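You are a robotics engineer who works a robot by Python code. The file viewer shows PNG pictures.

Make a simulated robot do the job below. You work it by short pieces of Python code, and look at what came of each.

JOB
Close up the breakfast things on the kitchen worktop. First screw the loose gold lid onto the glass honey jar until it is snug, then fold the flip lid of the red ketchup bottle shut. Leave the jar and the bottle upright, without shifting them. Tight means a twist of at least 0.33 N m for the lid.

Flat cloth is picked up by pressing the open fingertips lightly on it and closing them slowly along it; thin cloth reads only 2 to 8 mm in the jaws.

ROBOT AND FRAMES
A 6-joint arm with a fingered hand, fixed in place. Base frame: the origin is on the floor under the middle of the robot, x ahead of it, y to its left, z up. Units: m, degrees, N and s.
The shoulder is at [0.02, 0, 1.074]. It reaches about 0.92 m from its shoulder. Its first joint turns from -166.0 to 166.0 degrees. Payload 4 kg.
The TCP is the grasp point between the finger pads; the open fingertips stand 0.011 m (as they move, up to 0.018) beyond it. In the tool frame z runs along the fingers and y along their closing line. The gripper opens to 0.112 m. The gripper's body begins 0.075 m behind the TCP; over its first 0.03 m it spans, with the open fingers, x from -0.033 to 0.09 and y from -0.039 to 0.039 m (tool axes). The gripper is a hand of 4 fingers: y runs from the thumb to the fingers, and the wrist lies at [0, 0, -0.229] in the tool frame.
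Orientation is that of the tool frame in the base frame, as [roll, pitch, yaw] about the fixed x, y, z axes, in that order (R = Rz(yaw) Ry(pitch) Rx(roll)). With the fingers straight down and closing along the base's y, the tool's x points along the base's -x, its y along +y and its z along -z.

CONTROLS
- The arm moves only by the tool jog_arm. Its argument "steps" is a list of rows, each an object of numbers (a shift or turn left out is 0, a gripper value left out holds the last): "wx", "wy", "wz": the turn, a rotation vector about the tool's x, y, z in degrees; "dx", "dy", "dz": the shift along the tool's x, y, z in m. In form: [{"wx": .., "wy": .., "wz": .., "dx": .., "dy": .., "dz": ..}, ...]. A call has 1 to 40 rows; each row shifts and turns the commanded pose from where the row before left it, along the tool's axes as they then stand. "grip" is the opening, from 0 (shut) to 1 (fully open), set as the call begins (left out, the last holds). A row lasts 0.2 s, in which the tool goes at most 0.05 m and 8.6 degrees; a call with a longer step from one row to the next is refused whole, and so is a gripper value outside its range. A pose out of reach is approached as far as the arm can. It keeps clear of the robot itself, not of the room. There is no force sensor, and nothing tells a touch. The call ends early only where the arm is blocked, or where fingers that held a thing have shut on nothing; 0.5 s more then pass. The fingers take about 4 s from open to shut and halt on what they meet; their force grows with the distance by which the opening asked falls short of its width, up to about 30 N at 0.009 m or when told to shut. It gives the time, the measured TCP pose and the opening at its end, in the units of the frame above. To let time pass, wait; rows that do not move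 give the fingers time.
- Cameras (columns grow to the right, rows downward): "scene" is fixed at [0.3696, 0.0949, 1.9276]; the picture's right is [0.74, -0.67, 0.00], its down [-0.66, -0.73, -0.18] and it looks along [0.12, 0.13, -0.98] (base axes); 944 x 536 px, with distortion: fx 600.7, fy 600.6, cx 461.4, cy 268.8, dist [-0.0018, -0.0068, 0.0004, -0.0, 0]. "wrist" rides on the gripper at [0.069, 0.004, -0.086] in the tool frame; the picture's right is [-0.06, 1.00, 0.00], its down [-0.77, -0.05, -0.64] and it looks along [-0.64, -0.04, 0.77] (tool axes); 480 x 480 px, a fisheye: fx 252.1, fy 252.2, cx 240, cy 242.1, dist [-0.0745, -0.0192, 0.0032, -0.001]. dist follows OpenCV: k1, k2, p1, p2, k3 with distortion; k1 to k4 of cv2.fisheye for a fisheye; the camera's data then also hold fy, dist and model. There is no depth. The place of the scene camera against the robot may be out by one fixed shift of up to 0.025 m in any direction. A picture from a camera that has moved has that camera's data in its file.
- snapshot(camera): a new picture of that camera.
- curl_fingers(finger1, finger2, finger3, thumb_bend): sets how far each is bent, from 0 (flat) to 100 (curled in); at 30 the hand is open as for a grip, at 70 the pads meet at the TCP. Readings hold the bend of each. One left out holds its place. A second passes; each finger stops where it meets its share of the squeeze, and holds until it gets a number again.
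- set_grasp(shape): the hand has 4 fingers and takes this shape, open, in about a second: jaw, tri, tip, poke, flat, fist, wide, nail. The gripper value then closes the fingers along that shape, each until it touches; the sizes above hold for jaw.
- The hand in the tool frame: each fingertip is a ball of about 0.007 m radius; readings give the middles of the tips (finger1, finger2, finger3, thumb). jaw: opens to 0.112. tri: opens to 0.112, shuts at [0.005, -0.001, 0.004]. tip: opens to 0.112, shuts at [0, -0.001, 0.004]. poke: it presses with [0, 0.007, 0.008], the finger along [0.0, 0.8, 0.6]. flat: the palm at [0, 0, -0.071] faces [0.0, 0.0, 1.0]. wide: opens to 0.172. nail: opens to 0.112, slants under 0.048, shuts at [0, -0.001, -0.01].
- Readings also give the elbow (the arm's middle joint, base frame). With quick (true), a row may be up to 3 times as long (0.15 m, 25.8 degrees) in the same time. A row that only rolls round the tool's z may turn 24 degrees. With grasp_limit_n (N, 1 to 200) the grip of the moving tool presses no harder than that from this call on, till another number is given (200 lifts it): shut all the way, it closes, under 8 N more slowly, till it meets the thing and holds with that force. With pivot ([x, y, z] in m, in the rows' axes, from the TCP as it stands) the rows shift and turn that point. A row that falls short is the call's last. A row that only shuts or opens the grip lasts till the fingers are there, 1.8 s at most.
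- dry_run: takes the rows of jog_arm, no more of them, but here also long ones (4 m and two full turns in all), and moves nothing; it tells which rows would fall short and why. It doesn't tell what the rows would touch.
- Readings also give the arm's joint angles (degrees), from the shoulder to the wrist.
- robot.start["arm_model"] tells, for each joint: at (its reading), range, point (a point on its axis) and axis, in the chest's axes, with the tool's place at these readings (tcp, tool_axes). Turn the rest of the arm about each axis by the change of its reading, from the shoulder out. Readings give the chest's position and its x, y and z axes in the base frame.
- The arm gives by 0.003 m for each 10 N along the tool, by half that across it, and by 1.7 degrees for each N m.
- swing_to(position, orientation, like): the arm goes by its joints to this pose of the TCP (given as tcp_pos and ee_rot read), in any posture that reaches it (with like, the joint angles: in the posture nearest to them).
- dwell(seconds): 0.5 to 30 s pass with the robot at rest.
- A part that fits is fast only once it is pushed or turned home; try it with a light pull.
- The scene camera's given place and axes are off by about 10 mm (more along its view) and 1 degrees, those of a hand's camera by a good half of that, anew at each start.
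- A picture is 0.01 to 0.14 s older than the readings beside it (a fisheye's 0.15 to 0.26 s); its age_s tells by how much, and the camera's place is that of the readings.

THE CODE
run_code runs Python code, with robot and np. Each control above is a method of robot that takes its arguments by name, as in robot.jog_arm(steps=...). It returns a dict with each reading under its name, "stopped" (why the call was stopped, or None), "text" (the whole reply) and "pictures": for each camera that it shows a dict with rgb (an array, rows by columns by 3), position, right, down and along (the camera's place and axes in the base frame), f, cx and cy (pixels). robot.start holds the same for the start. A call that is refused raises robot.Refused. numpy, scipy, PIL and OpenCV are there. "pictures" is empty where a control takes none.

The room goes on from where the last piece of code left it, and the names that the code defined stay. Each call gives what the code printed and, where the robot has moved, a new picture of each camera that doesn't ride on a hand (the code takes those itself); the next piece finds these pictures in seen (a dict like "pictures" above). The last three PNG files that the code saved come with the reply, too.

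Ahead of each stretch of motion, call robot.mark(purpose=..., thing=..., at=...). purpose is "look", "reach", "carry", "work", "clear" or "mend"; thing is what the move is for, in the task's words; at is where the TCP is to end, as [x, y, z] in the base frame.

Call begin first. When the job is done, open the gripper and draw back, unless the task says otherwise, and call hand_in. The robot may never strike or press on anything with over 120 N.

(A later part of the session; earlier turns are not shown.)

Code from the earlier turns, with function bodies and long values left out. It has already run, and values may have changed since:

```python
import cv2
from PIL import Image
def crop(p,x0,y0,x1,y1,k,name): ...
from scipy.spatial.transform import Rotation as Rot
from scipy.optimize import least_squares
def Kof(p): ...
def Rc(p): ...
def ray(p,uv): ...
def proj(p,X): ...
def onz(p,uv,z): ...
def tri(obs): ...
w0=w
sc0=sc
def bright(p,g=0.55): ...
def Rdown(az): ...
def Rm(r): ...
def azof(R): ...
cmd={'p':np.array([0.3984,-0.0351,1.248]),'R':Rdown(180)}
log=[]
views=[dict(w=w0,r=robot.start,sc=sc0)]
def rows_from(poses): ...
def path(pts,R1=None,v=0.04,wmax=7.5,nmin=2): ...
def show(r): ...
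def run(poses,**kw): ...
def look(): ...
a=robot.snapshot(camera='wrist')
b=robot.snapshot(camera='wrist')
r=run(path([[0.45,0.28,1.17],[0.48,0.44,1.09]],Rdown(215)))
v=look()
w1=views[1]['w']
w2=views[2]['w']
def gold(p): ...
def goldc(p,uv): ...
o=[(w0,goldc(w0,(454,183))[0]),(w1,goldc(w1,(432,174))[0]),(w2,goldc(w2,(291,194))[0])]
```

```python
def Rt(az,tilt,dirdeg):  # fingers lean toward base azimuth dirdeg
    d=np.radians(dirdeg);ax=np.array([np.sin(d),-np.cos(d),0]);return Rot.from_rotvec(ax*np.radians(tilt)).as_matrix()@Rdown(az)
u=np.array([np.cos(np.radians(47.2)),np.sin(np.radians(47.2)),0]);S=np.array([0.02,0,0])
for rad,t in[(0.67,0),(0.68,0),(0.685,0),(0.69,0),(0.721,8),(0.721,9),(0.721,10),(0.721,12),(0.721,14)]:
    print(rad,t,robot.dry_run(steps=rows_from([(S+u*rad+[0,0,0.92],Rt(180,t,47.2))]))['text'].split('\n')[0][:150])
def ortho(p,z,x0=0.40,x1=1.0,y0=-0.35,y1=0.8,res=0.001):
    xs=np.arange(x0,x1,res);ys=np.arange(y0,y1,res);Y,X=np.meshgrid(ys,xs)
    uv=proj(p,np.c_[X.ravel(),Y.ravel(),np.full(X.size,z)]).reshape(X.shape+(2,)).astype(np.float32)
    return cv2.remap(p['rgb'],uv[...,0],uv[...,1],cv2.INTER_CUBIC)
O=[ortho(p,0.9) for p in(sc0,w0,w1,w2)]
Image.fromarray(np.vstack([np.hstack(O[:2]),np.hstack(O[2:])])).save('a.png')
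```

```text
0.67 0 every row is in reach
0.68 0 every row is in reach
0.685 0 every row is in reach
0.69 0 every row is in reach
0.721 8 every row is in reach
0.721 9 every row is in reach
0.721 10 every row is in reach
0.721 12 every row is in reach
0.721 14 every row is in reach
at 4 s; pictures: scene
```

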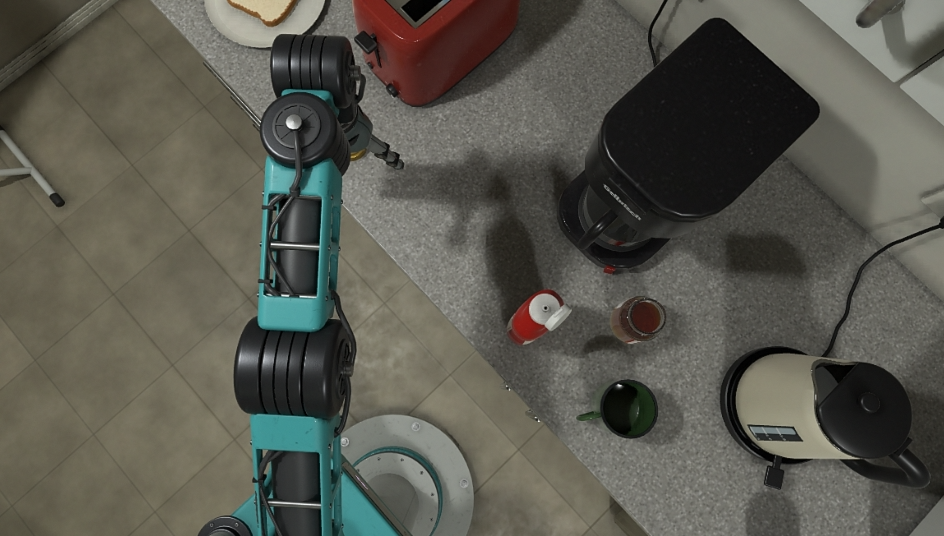

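View /workdir/runs/start0/a.png

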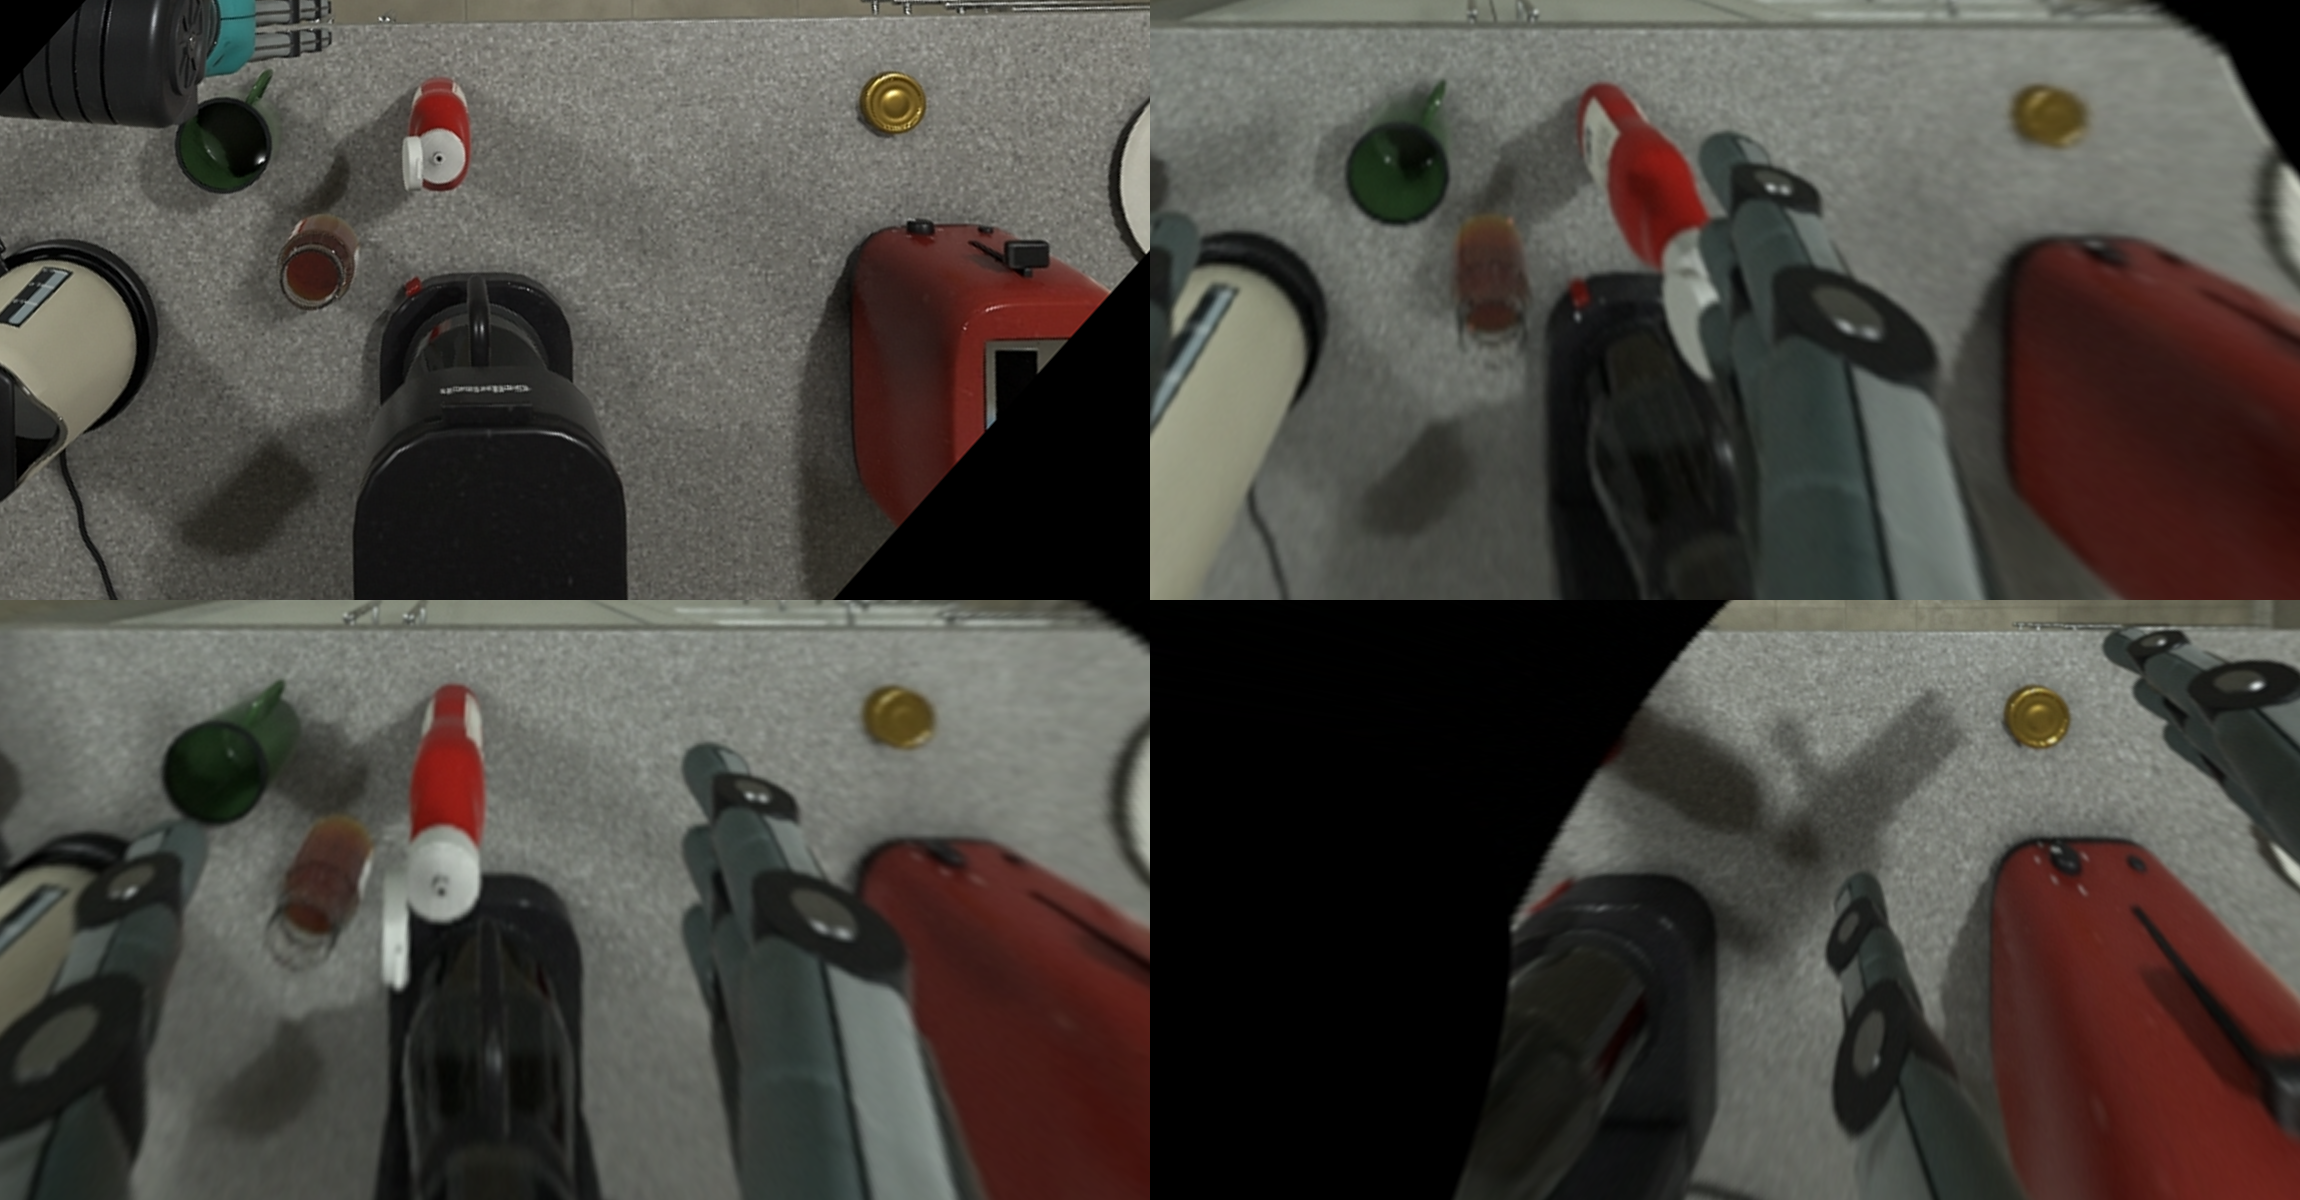

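```python
def toolpose(v):
    r=v['r'];return np.array(r['tcp_pos']),Rm(r)
for v in views:
    p,R=toolpose(v);print(R.T@(v['w']['position']-p),Rot.from_matrix(R.T@Rc(v['w'])).as_rotvec(degrees=True))
C0=np.mean([toolpose(v)[1].T@(v['w']['position']-toolpose(v)[0]) for v in views],0)
RC0=Rot.from_matrix([toolpose(v)[1].T@Rc(v['w']) for v in views]).mean().as_matrix()
def mk(p,pos,R): q=dict(p);q.update(position=pos,right=R[:,0],down=R[:,1],along=R[:,2]);return q
cal=np.zeros(13);cal[12]=0.9
def wcam(v,c=None,dv=None):
    c=cal if c is None else c;w=v['w'];Rw=Rc(w);Rtool=Rw@RC0.T
    dv=v.get('dv',np.zeros(6)) if dv is None else dv
    return mk(w,w['position']+Rtool@c[:3]+dv[:3],Rot.from_rotvec(dv[3:]).as_matrix()@Rw@Rot.from_rotvec(c[3:6]).as_matrix())
def scam(p,c=None):
    c=cal if c is None else c;return mk(p,p['position']+c[6:9],Rc(p)@Rot.from_rotvec(c[9:12]).as_matrix())
def hp(o,s1=1.2,s2=6):
    g=np.log(o.astype(np.float32).mean(2)+10);return cv2.GaussianBlur(g,(0,0),s1)-cv2.GaussianBlur(g,(0,0),s2)
def okmask(o):
    a=cv2.GaussianBlur(o.astype(np.float32),(0,0),2);g=a.mean(2);return ((a.max(2)-a.min(2))/(g+1)<0.14)&(g>50)&(g<185)
def match(v,S=24,thr=0.5,h=18,step=20):
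    z=cal[12];A=scam(sc0);B=wcam(v);oa=ortho(A,z);ob=ortho(B,z);a=hp(oa,1.6);b=hp(ob,1.0);ma=okmask(oa);mb=okmask(ob);out=[]
    for i in range(max(h+S,32+h),a.shape[0]-h-S,step):
        for j in range(h+S,a.shape[1]-h-S,step):
            if mb[i-h:i+h+1,j-h:j+h+1].mean()<0.995 or ma[i-h:i+h+1,j-h:j+h+1].mean()<0.995: continue
            m=cv2.matchTemplate(a[i-h-S:i+h+S+1,j-h-S:j+h+S+1],b[i-h:i+h+1,j-h:j+h+1],cv2.TM_CCOEFF_NORMED)
            k=np.unravel_index(m.argmax(),m.shape)
            if m[k]<thr or min(k)==0 or max(k)==2*S: continue
            f=lambda l,c,r:0.5*(l-r)/(l-2*c+r)
            di=k[0]-S+f(m[k[0]-1,k[1]],m[k],m[k[0]+1,k[1]]);dj=k[1]-S+f(m[k[0],k[1]-1],m[k],m[k[0],k[1]+1])
            out.append(np.r_[proj(B,[0.4+i*.001,-0.35+j*.001,z]),proj(A,[0.4+(i+di)*.001,-0.35+(j+dj)*.001,z]),m[k],di,dj])
    return np.array(out).reshape(-1,7)
def ba(extra=None):
    global cal
    V=[v for v in views if len(v.get('m',[]))>5]
    def res(x):
        c=x[:13];o=[c[:3]/0.004,c[3:6]/0.008,c[6:9]/0.02,c[9:12]/0.02];A=scam(sc0,c)
        for i,v in enumerate(V):
            dv=x[13+6*i:19+6*i];o+=[dv[:3]/0.0005,dv[3:]/0.001];m=v['m']
            e=(onz(wcam(v,c,dv),m[:,:2],c[12])-onz(A,m[:,2:4],c[12]))[:,:2].ravel()/0.0005
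            o.append(np.sign(e)*np.sqrt(4*np.log1p(e*e/4)))
        if extra: o.append(extra(c))
        return np.concatenate(o)
    x0=np.r_[cal,np.concatenate([v.get('dv',np.zeros(6)) for v in V])]
    s=least_squares(res,x0,x_scale=0.001);cal=s.x[:13];sd=np.sqrt(np.diag(np.linalg.inv(s.jac.T@s.jac)))
    print('cal',cal,'\nsd',sd[:13])
    for i,v in enumerate(V):
        v['dv']=s.x[13+6*i:19+6*i];m=v['m'];e=np.linalg.norm(onz(wcam(v),m[:,:2],cal[12])-onz(scam(sc0),m[:,2:4],cal[12]),axis=1);print(len(m),'median mm',np.median(e)*1e3,v['dv']*1e3)
for v in views: v['m']=match(v,thr=0.62);print(len(v['m']),np.median(v['m'][:,4:],0))
ba()
for v in views: v['m']=match(v,S=5,thr=0.6)
ba()
```

```text
[ 0.0698  0.0052 -0.0851] [-30.4212 -32.5332  89.4814]
[ 0.0692  0.0046 -0.0855] [-30.4775 -32.5304  89.3844]
[ 0.0678  0.0034 -0.0846] [-30.461  -32.5376  89.5029]
205 [ 0.7827 -5.7083 -6.4773]
272 [ 0.8663 -6.7364 -6.3235]
209 [ 0.9082 -8.0093  2.6277]
cal [-0.0007  0.0021 -0.0016 -0.0022 -0.0063 -0.0032  0.0089  0.0151 -0.0405  0.0001  0.0049  0.017   0.9049] 
sd [0.0023 0.0023 0.0039 0.0008 0.0024 0.0028 0.0026 0.003  0.0043 0.0018 0.0016 0.0035 0.0041]
205 median mm 0.35122169005824333 [ 0.2164  0.8621  0.4321  1.0166 -1.4123  0.4657]
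272 median mm 0.2853940023512198 [-0.1487 -0.8761 -0.2826 -0.9647  0.2163  0.1439]
209 median mm 0.15530466457906897 [-0.0728  0.005  -0.1241 -0.8027  0.8653 -0.6347]
cal [-0.0002  0.0013 -0.0016 -0.0024 -0.0074 -0.0015  0.0072  0.0129 -0.0408  0.002   0.0053  0.0189  0.9048] 
sd [0.0022 0.0023 0.0039 0.0008 0.0024 0.0028 0.0025 0.0029 0.0043 0.0016 0.0015 0.0035 0.0041]
265 median mm 0.34935359380074293 [ 0.2616  0.9253  0.4811  0.8282 -0.7528  0.2684]
325 median mm 0.29338588074149263 [-0.2183 -0.9303 -0.3381 -0.972   0.0783  0.1193]
217 median mm 0.12017690991101267 [-0.0473 -0.0027 -0.1174 -0.3386  0.551  -0.4438]
at 4 s; pictures: none, as the robot has not moved
```

```python
def overlay(p,curves,box,k,name,g=0.8,cols=None):
    x0,y0,x1,y1=box;im=cv2.resize(bright(p,g)[y0:y1,x0:x1],None,fx=k,fy=k,interpolation=cv2.INTER_CUBIC).copy()
    cs=cols or [(255,0,0),(0,255,0),(0,160,255),(255,0,255),(255,255,0),(0,255,255)]
    for i,c in enumerate(curves):
        uv=((proj(p,c).reshape(-1,2)-[x0,y0]+0.5)*k-0.5)
        for q in uv: cv2.circle(im,(int(round(q[0])),int(round(q[1]))),1,cs[i%len(cs)],-1)
    if name: Image.fromarray(im).save(name)
    return im
def circ(c,r,n=(0,0,1),N=48):
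    n=np.array(n,float);n/=np.linalg.norm(n);a=np.cross([0,1,0.01],n);a/=np.linalg.norm(a);b=np.cross(n,a);t=np.arange(N)*2*np.pi/N
    return np.array(c)+r*(np.outer(np.cos(t),a)+np.outer(np.sin(t),b))
def tcam(v,c=None):
    c=cal if c is None else c;return mk(v['w'],C0+c[:3],RC0@Rot.from_rotvec(c[3:6]).as_matrix())
T=tcam(views[2]);print(C0,T['position'])
tips=np.array([[0.019,0.063,0.004],[0,0.063,0.004],[-0.019,0.063,0.004],[0,-0.064,0.003]])
cv=[circ(t,0.007,t-T['position'],32) for t in tips]
a=overlay(T,cv,(85,200,165,320),7,None);b=overlay(T,cv,(335,165,415,285),7,None);Image.fromarray(np.hstack([a,b])).save('a.png')
ims=[]
for p in [scam(sc0)]+[wcam(v) for v in views]:
    c=proj(p,[0.51,0.529,0.912]);x,y=int(min(c[0],447 if p['model']=='fisheye' else 999)),int(c[1])
    ims.append(overlay(p,[circ([0.51,0.529,cal[12]],0.028),circ([0.51,0.529,cal[12]+0.012],0.028)],(x-32,y-32,x+32,y+32),9,None))
Image.fromarray(np.vstack([np.hstack(ims[:2]),np.hstack(ims[2:])])).save('b.png')
```

```text
[ 0.0689  0.0044 -0.0851] [ 0.0687  0.0058 -0.0866]
at 4 s; pictures: a.png, b.png
```

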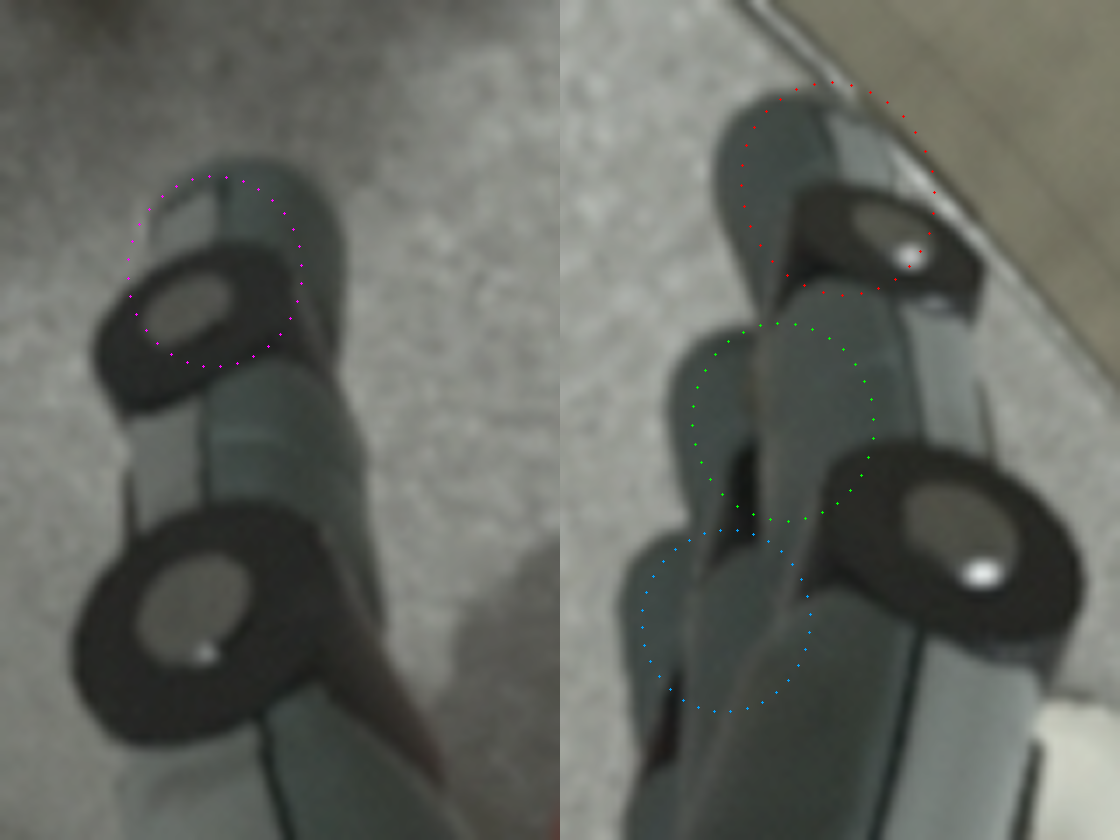

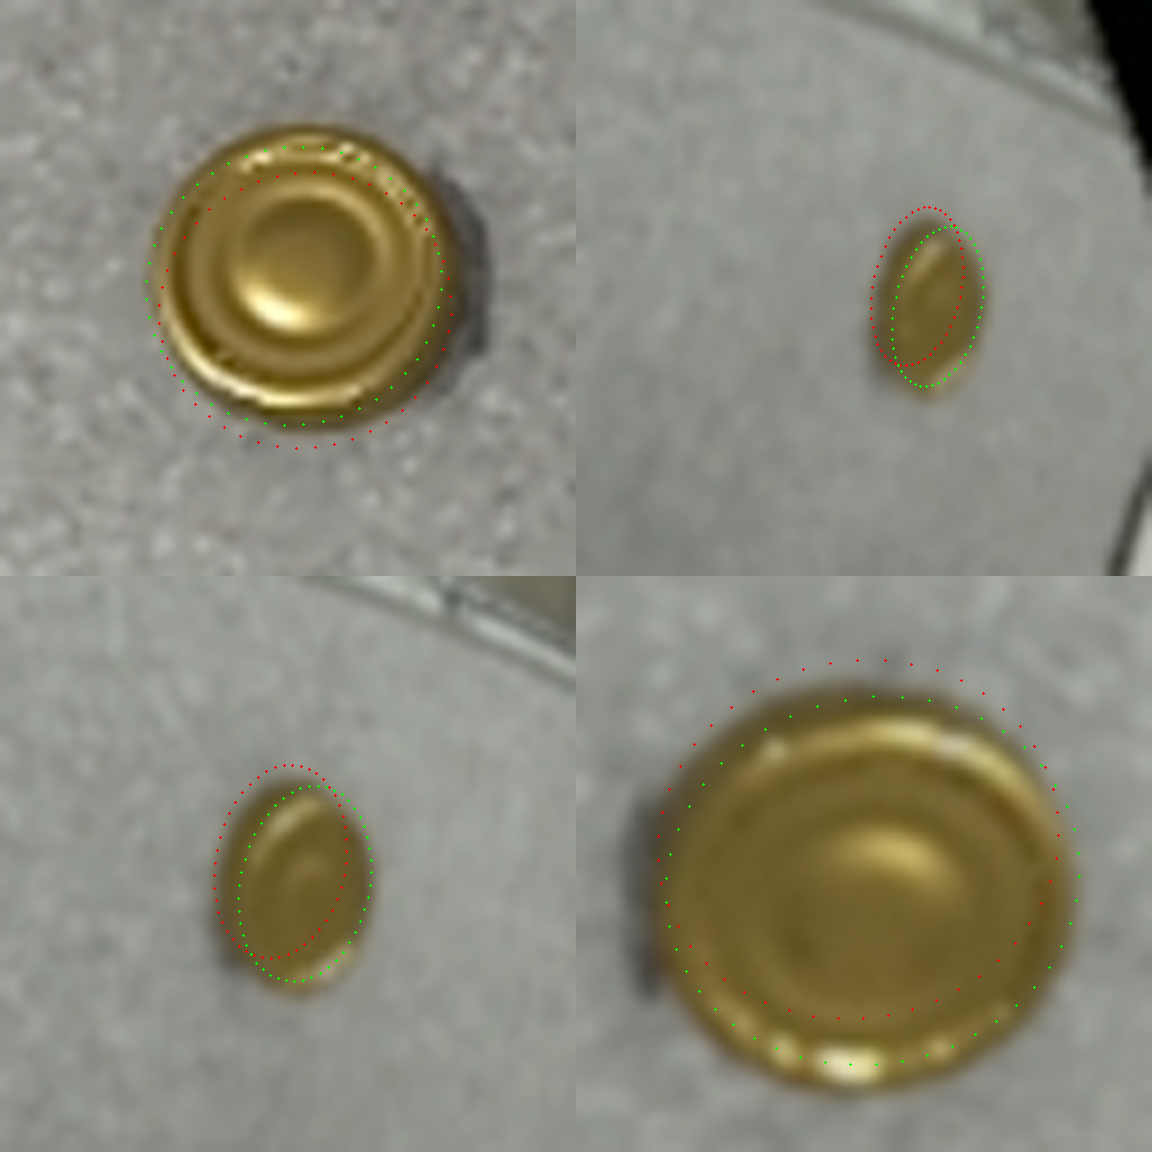

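```python
SH=np.array([0.02,0,1.074])
def wd(p,R): return np.linalg.norm(p-R[:,2]*0.229-SH)
lid=np.array([0.5135,0.530])
r=robot.curl_fingers(finger1=52,finger2=48,finger3=52,thumb_bend=5);log.append((dict(cmd),r));show(r)
v=look()
Rh=Rt(150,12.5,47)
P=path([[0.503,0.505,1.02],[0.513,0.531,0.965]],Rh,wmax=8)
print([round(wd(*q),4) for q in P])
d=robot.dry_run(steps=rows_from(P));print(d['text'])
crop(v['w'],0,0,480,480,2,'c.png')
```

```text
t 5.8 stopped None tcp [0.4783, 0.4404, 1.0891] [-180.0, -0.1, -145.0] az 215.0 err mm [-1.7  0.4 -0.9] rot err [0.  0.1 0. ] w 0.0996 
 bend [49.0, 45.0, 49.0, 31.0] tips [[0.0188, 0.0343, 0.006], [-0.0007, 0.041, 0.0062], [-0.0193, 0.0348, 0.0068], [-0.0003, -0.0764, -0.0041]] 
 J [-43.8, 53.9, 0.0, 34.8, -0.6, 91.4, -80.5]
[np.float64(0.6841), np.float64(0.6863), np.float64(0.6884), np.float64(0.6898), np.float64(0.6905), np.float64(0.6904), np.float64(0.6895), np.float64(0.6882), np.float64(0.6869), np.float64(0.6856), np.float64(0.6847)]
every row is in reach
fingertips at the last pose, as now bent (base frame): [[0.514, 0.571, 0.966], [0.534, 0.566, 0.968], [0.547, 0.552, 0.968], [0.475, 0.465, 0.954]]
at 6 s; pictures: scene, c.png
```

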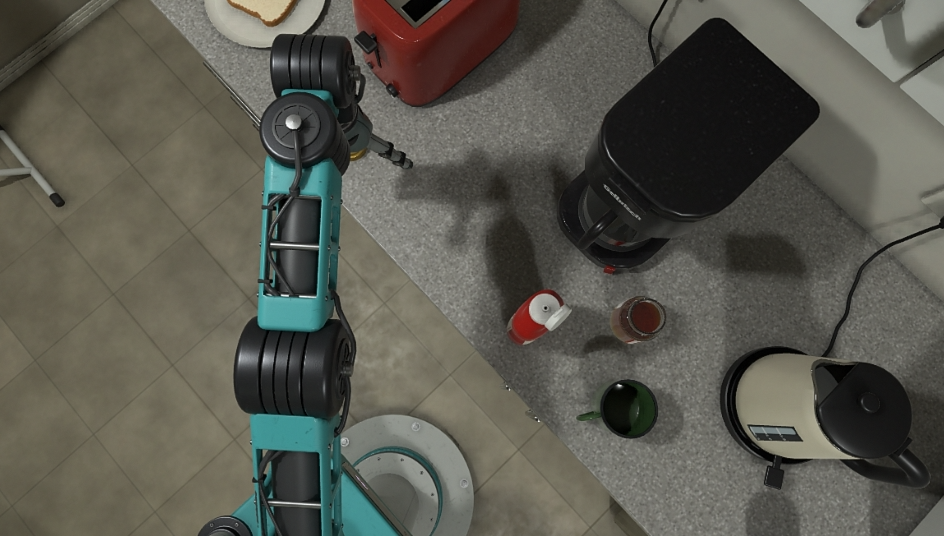

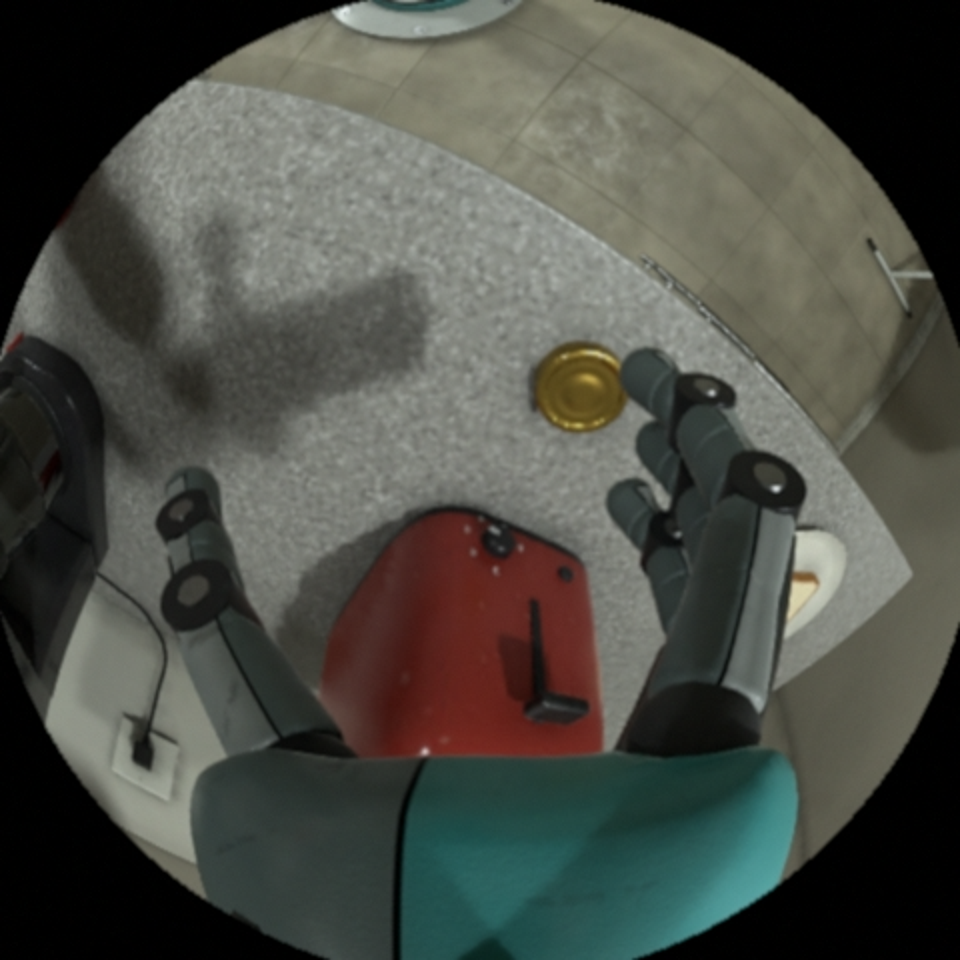

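```python
import re,ast
def tipsnow(n=6):
    out=[];rng=np.random.default_rng(0)
    for i in range(n):
        q=cmd['p']+rng.uniform(-0.004,0.004,3)
        t=robot.dry_run(steps=rows_from([(q,cmd['R'])]))['text'];a=np.array(ast.literal_eval(re.search(r'\[\[.*\]\]',t).group(0)));out.append((a-q)@cmd['R'])
    return np.mean(out,0),np.std(out,0).max()
print(tipsnow());print(r['text'])
b=robot.snapshot(camera='wrist');print(b['text']);print(np.abs(b['pictures']['wrist']['rgb'].astype(int)-views[-1]['w']['rgb']).max())
T=tcam(dict(w=b['pictures']['wrist']));tp=np.array(r['fingertips'])
cv=[circ(t,0.007,t-T['position'],32) for t in tp]
a=overlay(T,cv,(60,200,140,320),7,None);b=overlay(T,cv,(295,165,395,285),7,None);Image.fromarray(np.hstack([a,b])).save('a.png')
```

```text
(array([[ 0.0192,  0.0347,  0.0055],
       [ 0.    ,  0.0409,  0.0055],
       [-0.019 ,  0.0349,  0.0055],
       [ 0.    , -0.0771, -0.0055]]), np.float64(0.00034864026847189895))
t: 5.8
tcp_pos: [0.4783, 0.4404, 1.0891]
ee_rot: [-180.0, -0.1, -145.0]
width: 0.0996
shape: fingers
bend: [49.0, 45.0, 49.0, 31.0]
fingertips: [[0.0188, 0.0343, 0.006], [-0.0007, 0.041, 0.0062], [-0.0193, 0.0348, 0.0068], [-0.0003, -0.0764, -0.0041]]
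joint angles: [-43.8, 53.9, 0.0, 34.8, -0.6, 91.4, -80.5]
elbow: [0.262, 0.229, 1.272]
chest position: [0.0005, -0.0005, 1.0745]
chest axes: [[1.0, 0.0, 0.0], [0.0, 1.0, 0.0], [0.0, 0.0, 1.0]]
taken
8
at 6 s; pictures: scene, a.png
```

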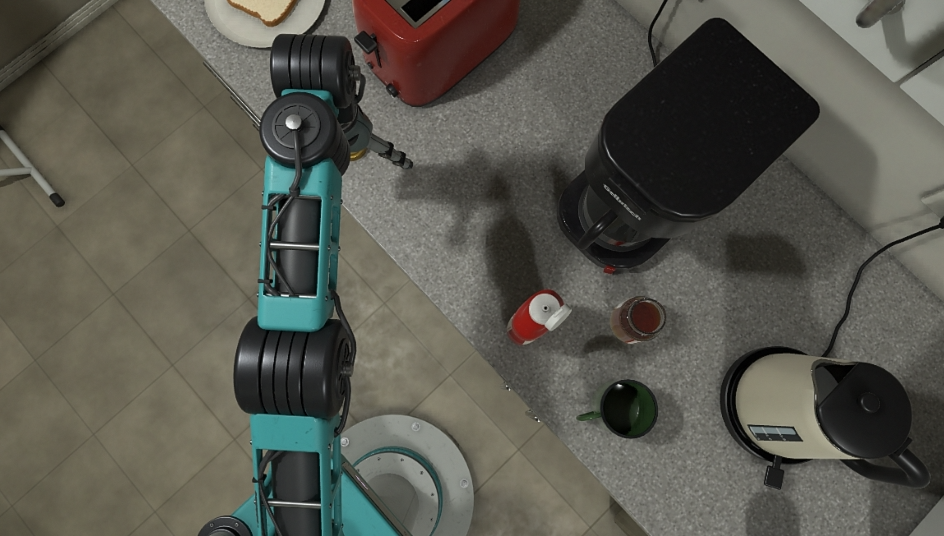

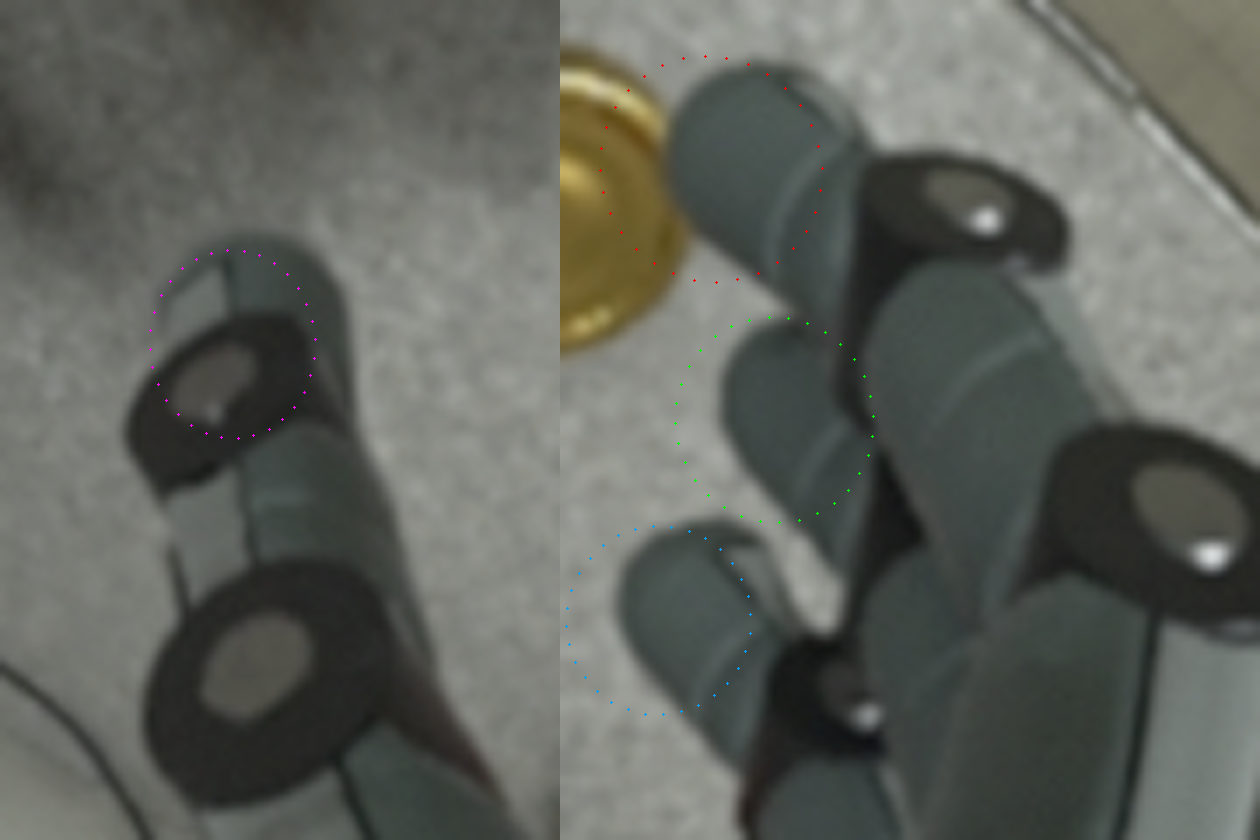

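```python
views.pop()
Rh=Rt(180,12,47)
P=path([[0.500,0.500,1.02],[0.512,0.531,0.96]],Rh,wmax=8,v=0.03)
print([float(round(wd(*q),4)) for q in P])
r=run(P)
v=look();crop(v['w'],0,0,480,480,2,'c.png')
tp=tipsnow()[0];print(tp)
T=tcam(v)
cv=[circ(t,0.007,t-T['position'],32) for t in tp]
a=overlay(T,cv,(60,200,140,320),7,None);b=overlay(T,cv,(295,165,395,285),7,None);Image.fromarray(np.hstack([a,b])).save('a.png')
```

```text
[0.6837, 0.6855, 0.687, 0.6876, 0.6874, 0.6867, 0.6859, 0.6852]
t 8.1 stopped None tcp [0.5138, 0.5324, 0.9619] [172.1, 8.3, 179.1] az 179.1 err mm [1.8 1.4 1.9] rot err [ 0.97 -0.19  0.24] w 0.0963 
 bend [52.0, 48.0, 52.0, 31.0] tips [[0.0188, 0.0314, 0.004], [-0.0001, 0.0383, 0.0053], [-0.0191, 0.0321, 0.0044], [-0.0003, -0.0764, -0.0041]] 
 J [-47.8, 70.0, 0.0, 24.4, 3.4, 74.2, -45.4]
[[ 0.0188  0.0319  0.0036]
 [ 0.      0.0379  0.0044]
 [-0.019   0.0318  0.0038]
 [ 0.     -0.0769 -0.0055]]
at 8 s; pictures: scene, c.png, a.png
```

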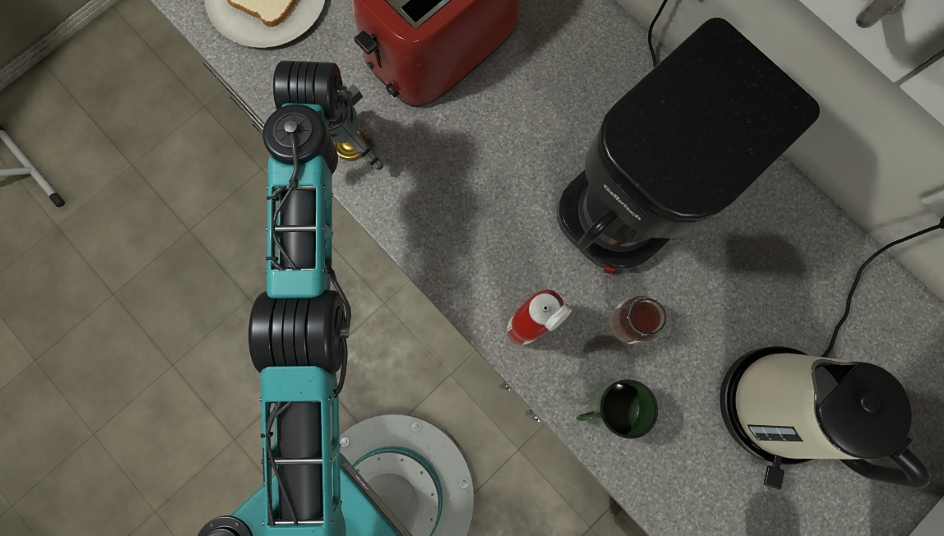

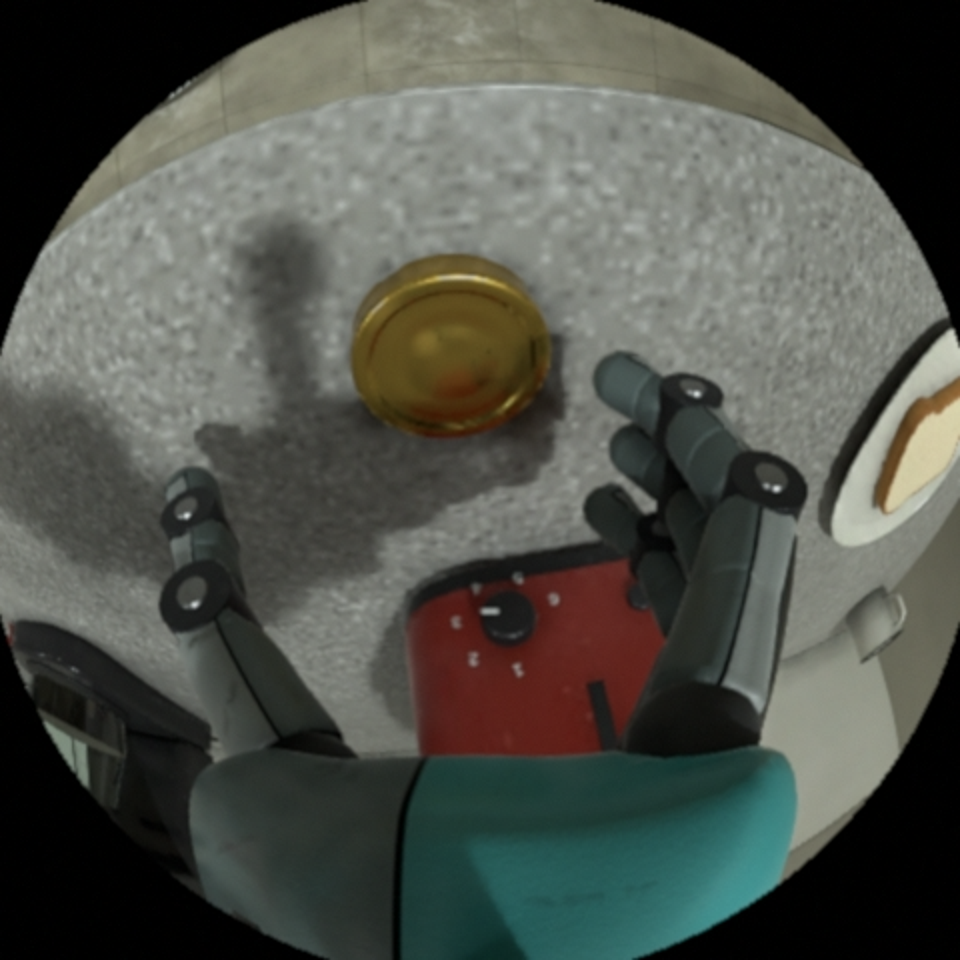

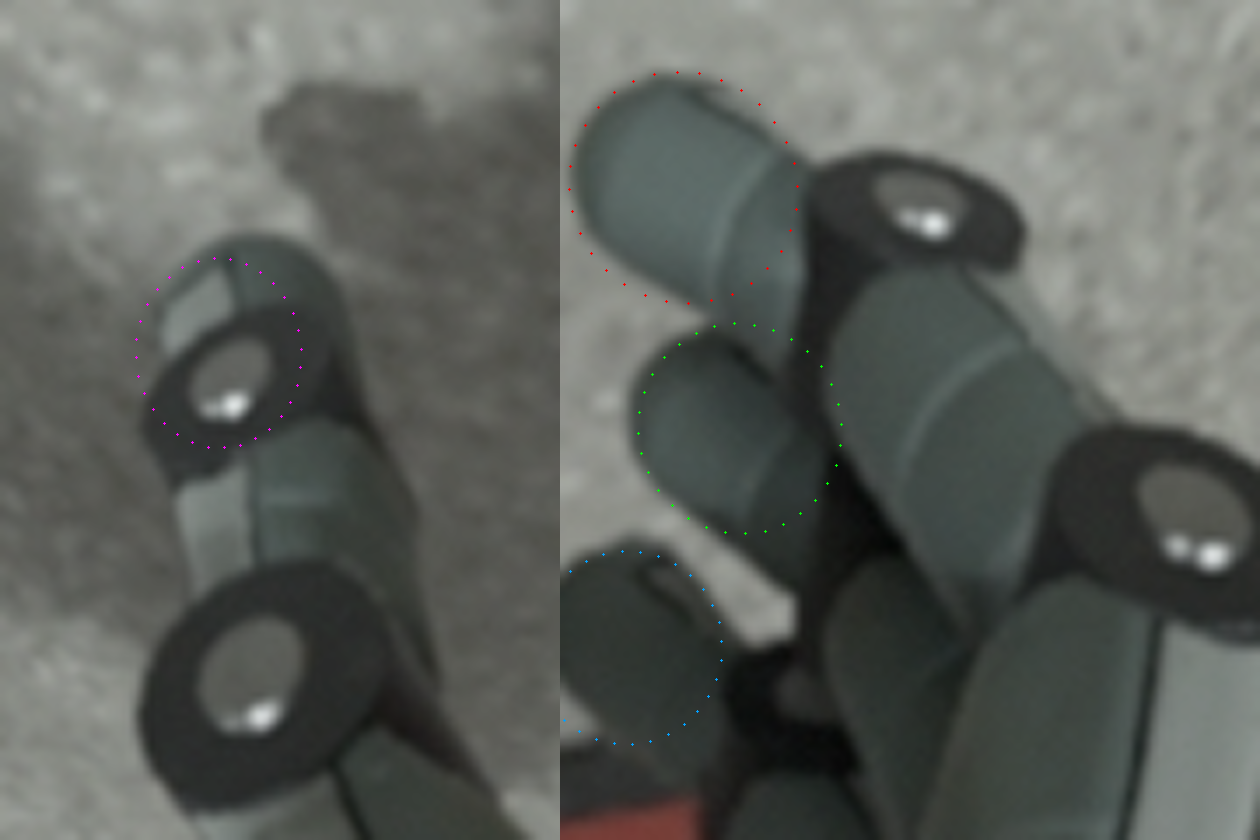

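```python
from scipy.ndimage import map_coordinates
def samp(img,uv): return np.stack([map_coordinates(img[...,c].astype(float),[uv[...,1],uv[...,0]],order=3) for c in range(3)],-1)
def ball_edges(v,t,a0,a1,rad=0.007,S=7):
    T=tcam(v);c=proj(T,t);uv=proj(T,circ(t,rad,t-T['position'],36));out=[]
    for q in uv:
        n=(q-c)/np.linalg.norm(q-c);an=np.degrees(np.arctan2(-n[1],n[0]))%360
        if not a0<=an<=a1: continue
        s=np.arange(-S,S,0.1);g=samp(v['w']['rgb'],q+s[:,None]*n).mean(1);d=np.gradient(g);d=np.convolve(d,np.ones(9)/9,'same');out.append(q+s[d.argmax()]*n)
    return np.array(out)
tp3=tipsnow(20)[0];print(tp3)
BE=[(tips[0],0,ball_edges(views[1],tips[0],100,175)),(tips[1],0,ball_edges(views[1],tips[1],130,175)),(tips[2],0,ball_edges(views[1],tips[2],135,170)),(tips[3],1,ball_edges(views[1],tips[3]+[0.001,0.003,0],20,110,0.008)),
(tp3[0],0,ball_edges(views[3],tp3[0],100,230)),(tp3[1],0,ball_edges(views[3],tp3[1],120,220)),(tp3[2],0,ball_edges(views[3],tp3[2],95,210)),(tp3[3],1,ball_edges(views[3],tp3[3]+[0.001,0.003,0],25,110,0.008))]
def ballres(c,rr=(0.007,0.008),dt=None):
    T=tcam(views[0],c);o=[]
    for t,k,e in BE: o.append(np.linalg.norm(np.cross(ray(T,e),t-T['position']),axis=1)-rr[k])
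    return o
def f(x):
    c=cal.copy();c[:3]=x[:3];return np.concatenate(ballres(c,x[3:]))*1000
s=least_squares(f,[0,0,0,0.007,0.008],x_scale=0.001);print(s.x,s.fun.round(1),np.sqrt(np.diag(np.linalg.inv(s.jac.T@s.jac)))*0.5)
views[3]['m']=match(views[3],S=10,thr=0.7,step=12);ba()
```

```text
[[ 0.019   0.0319  0.0036]
 [ 0.      0.0379  0.0046]
 [-0.0191  0.0319  0.0038]
 [-0.0001 -0.0771 -0.0055]]
[ 0.0022  0.0013 -0.0067  0.0063  0.0081] [ 0.5  0.4  0.4  0.2  0.1  0.   0.3  0.3  0.6  0.6  0.3  0.2 -0.1  0.5  0.4  0.2 -0.8  1.5  1.7  1.3  2.4 -2.8 -0.3 -0.  -0.5 -0.3 -0.4 -0.3 -0.5 -0.4 -0.3
 -0.3 -0.2 -0.2 -0.2 -0.1  0.1  0.5  0.7  0.7  0.6  0.2  0.2  0.2 -0.  -0.2 -0.4 -0.5 -0.1 -0.1 -0.3 -0.2 -0.3 -0.4 -0.5 -0.5 -0.5 -0.4 -0.4 -0.4 -0.4 -0.3
 -0.2 -0.2 -0.4 -0.3 -0.2 -0.2] [0.0002 0.0002 0.0004 0.0002 0.0002]
cal [ 0.0003  0.0009 -0.0014 -0.0029 -0.0073  0.0003  0.0071  0.0101 -0.0418  0.0037  0.0034  0.0202  0.9051] 
sd [0.001  0.0013 0.0034 0.0006 0.0011 0.0012 0.0013 0.0016 0.003  0.001  0.0009 0.0014 0.0037]
265 median mm 0.3417867097480008 [ 0.2629  0.9701  0.0518  0.7782 -0.1928  0.6906]
325 median mm 0.28990893174740595 [-0.1153 -1.1232 -0.3951 -1.0233  0.8353  0.4822]
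217 median mm 0.12425923651445268 [-0.0505  0.0038  0.437  -0.8204  0.899  -0.2467]
344 median mm 0.12115818616697144 [-0.1012  0.1435 -0.0675  0.4687 -1.7393 -1.1928]
at 8 s; pictures: scene
```

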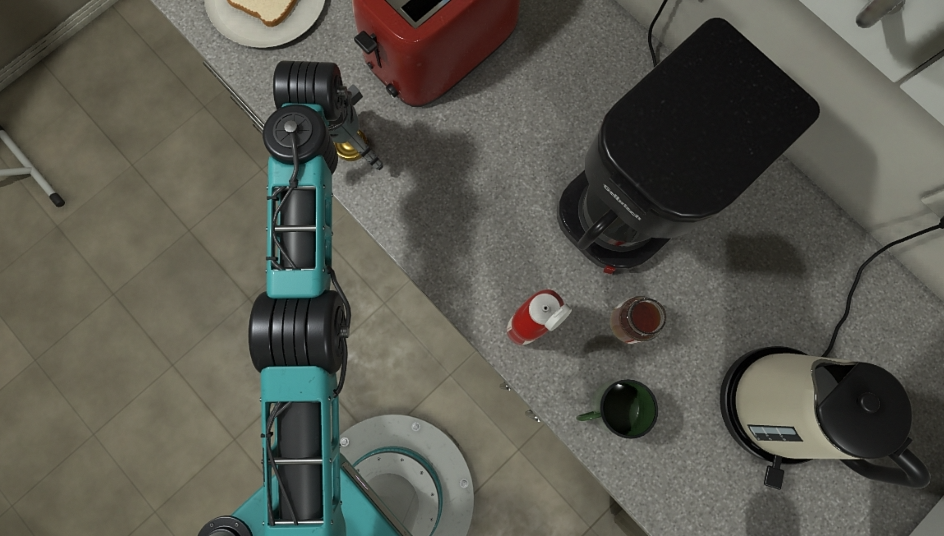

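```python
BE[3]=(BE[3][0],1,BE[3][2][:4])
def ex(c):
    o=ballres(c,(0.0064,0.008));e=np.concatenate(o)/0.001;return np.sign(e)*np.sqrt(np.log1p(e*e))
ba(ex)
def goldness(rgb): return (rgb[...,0]-rgb[...,2])
def outline(p,c,rmin,rmax,fn=goldness,N=72):
    out=[]
    for a in np.arange(N)*2*np.pi/N:
        n=np.array([np.cos(a),np.sin(a)]);s=np.arange(rmin,rmax,0.1);g=fn(samp(p['rgb'],c+s[:,None]*n));i=np.where(g>25)[0]
        if len(i)==0 or i[-1]>len(s)-20: continue
        i=i[-1];d=-np.convolve(np.gradient(g),np.ones(11)/11,'same');lo=max(i-15,0);j=lo+d[lo:i+15].argmax();out.append(c+s[j]*n)
    return np.array(out)
from scipy.spatial import ConvexHull
def silres(p,pts3,e):
    h=ConvexHull(proj(p,pts3));return (e@h.equations[:,:2].T+h.equations[:,2]).max(1)
def lidpts(c,r,h,n=(0,0,1),b=0.002):
    n=np.array(n,float);n/=np.linalg.norm(n);c=np.array(c)
    return np.vstack([circ(c,r,n,120),circ(c+n*(h-b),r,n,120),circ(c+n*(h-0.3*b),r-0.3*b,n,120),circ(c+n*h,r-b,n,120)])
cams=[scam(sc0)]+[wcam(v) for v in views]
E=[outline(p,proj(p,[0.513,0.53,0.916]),3,rm) for p,rm in zip(cams,(25,16,18,32,62))]
f=lambda x:np.concatenate([silres(p,lidpts([x[0],x[1],cal[12]],x[2],x[3]),e) for p,e in zip(cams,E)])
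s=least_squares(f,[0.513,0.53,0.028,0.012],x_scale=0.001,loss='soft_l1',f_scale=0.4);print(s.x,np.std(s.fun));L=s.x
overlay(cams[-1],[circ([L[0],L[1],cal[12]],L[2]),circ([L[0],L[1],cal[12]+L[3]],L[2]-0.002)],(165,115,290,230),8,'b.png');
```

```text
cal [ 0.0019  0.0012 -0.0062 -0.0029 -0.0071 -0.0002  0.0055  0.0106 -0.0377  0.0033  0.0035  0.0197  0.9101] 
sd [0.0004 0.0002 0.0005 0.0006 0.0009 0.001  0.0009 0.001  0.0009 0.001  0.0008 0.0011 0.0007]
265 median mm 0.34027344916304236 [ 0.325   0.889  -0.0639  0.7169 -0.1901  0.6544]
325 median mm 0.28943778932050684 [-0.1348 -1.3427 -0.5405 -1.0885  0.8176  0.4507]
217 median mm 0.12009167857129088 [-0.4315  0.4173  0.3452 -0.7542  0.9087 -0.2315]
344 median mm 0.12318239095697268 [ 0.2385  0.0305  0.2833  0.6177 -1.829  -1.1445]
[0.511  0.5297 0.0281 0.0152] 0.6113218932779658
at 8 s; pictures: b.png
```

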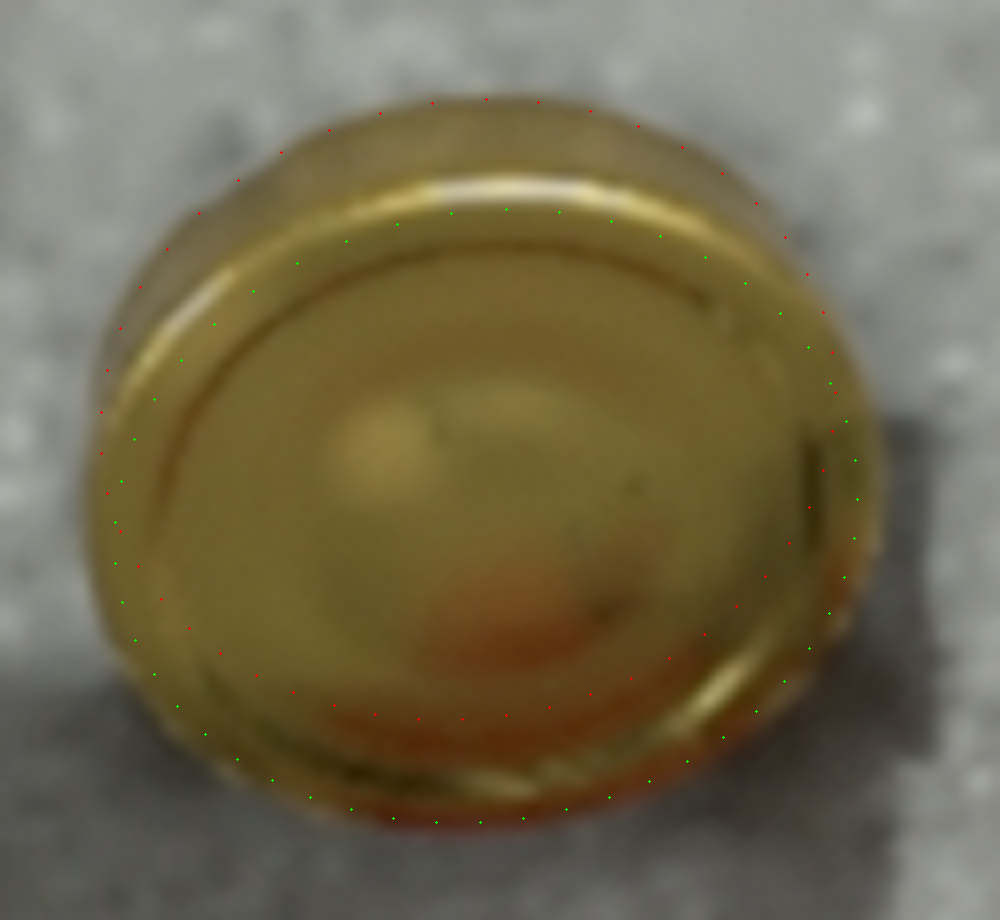

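```python
ZT=0.910;lid=np.array([0.511,0.5297]);rb=np.array([.007,.007,.007,.008])
def rep(p,R,lc=lid,tp=None):
    tp=tp3 if tp is None else tp;X=p+tp@R.T
    print('p',p,'wd %.4f'%wd(p,R),'clear z',((X[:,2]-rb-ZT)*1e3).round(1),'gap',((np.linalg.norm(X[:,:2]-lc,axis=1)-0.028-rb)*1e3).round(1))
def cage(R,lc,back,zc=0.0005):
    p=np.r_[lc,0]-R@np.array([0,0.0026-back,0.004]);X=p+tp3@R.T;p[2]+=ZT+zc-(X[:,2]-rb).min();return p
for az in(180,185,190):
  for t in(8.5,9.5):
    R=Rt(az,t,47);print(az,t,end=' ');rep(cage(R,lid,0.003),R)
l2=lid+[-0.018,-0.045];R=Rdown(190);rep(cage(R,l2,0),R,l2)
```

```text
180 8.5 p [0.5106 0.5297 0.9214] wd 0.6921 clear z [2.4 3.9 6.  0.5] gap [ 2.4  3.1  2.1 41.2]
180 9.5 p [0.5105 0.5296 0.9224] wd 0.6881 clear z [3.6 5.4 7.7 0.5] gap [ 2.4  3.1  2.  41.2]
185 8.5 p [0.5106 0.5297 0.9207] wd 0.6920 clear z [1.3 2.9 5.2 0.5] gap [ 2.5  3.2  2.1 41.2]
185 9.5 p [0.5105 0.5296 0.9216] wd 0.6880 clear z [2.3 4.2 6.7 0.5] gap [ 2.5  3.1  2.  41.2]
190 8.5 p [0.5105 0.5297 0.9204] wd 0.6919 clear z [0.5 2.2 4.7 1. ] gap [ 2.5  3.2  2.1 41.2]
190 9.5 p [0.5105 0.5296 0.9208] wd 0.6879 clear z [0.9 3.  5.7 0.5] gap [ 2.5  3.2  2.1 41.2]
p [0.4935 0.4821 0.9221] wd 0.6801 clear z [1.6 0.5 1.3 9.6] gap [-0.1  0.3 -0.  43.7]
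at 8 s; pictures: none, as the robot has not moved
```

```python
R=Rt(189,9.7,47);p=cage(R,lid,0.004,0.0008);rep(p,R)
robot.mark(purpose='reach',thing='gold lid',at=p.tolist())
r=run(path([p],R,v=0.012))
rep(np.array(r['tcp_pos']),Rm(r))
v=look();crop(v['w'],0,0,480,480,2,'c.png')
```

```text
p [0.5103 0.5306 0.9214] wd 0.6878 clear z [1.7 3.8 6.5 0.8] gap [ 3.3  4.2  2.9 40.2]
t 9.4 stopped None tcp [0.5096, 0.5303, 0.922] [173.9, 7.5, -171.7] az 188.3 err mm [-0.7129 -0.2809  0.6006] rot err [-0.05  0.1   0.31] w 0.0963 
 bend [52.0, 48.0, 52.0, 31.0] tips [[0.0188, 0.0314, 0.004], [-0.0001, 0.0383, 0.0053], [-0.0191, 0.0321, 0.0044], [-0.0003, -0.0764, -0.0041]] 
 J [-47.2, 71.4, 0.0, 28.4, -0.3, 70.5, -51.2]
p [0.5096 0.5303 0.922 ] wd 0.6873 clear z [2.4 4.4 7.1 1.3] gap [ 3.6  4.   2.4 40.4]
at 9 s; pictures: scene, c.png
```

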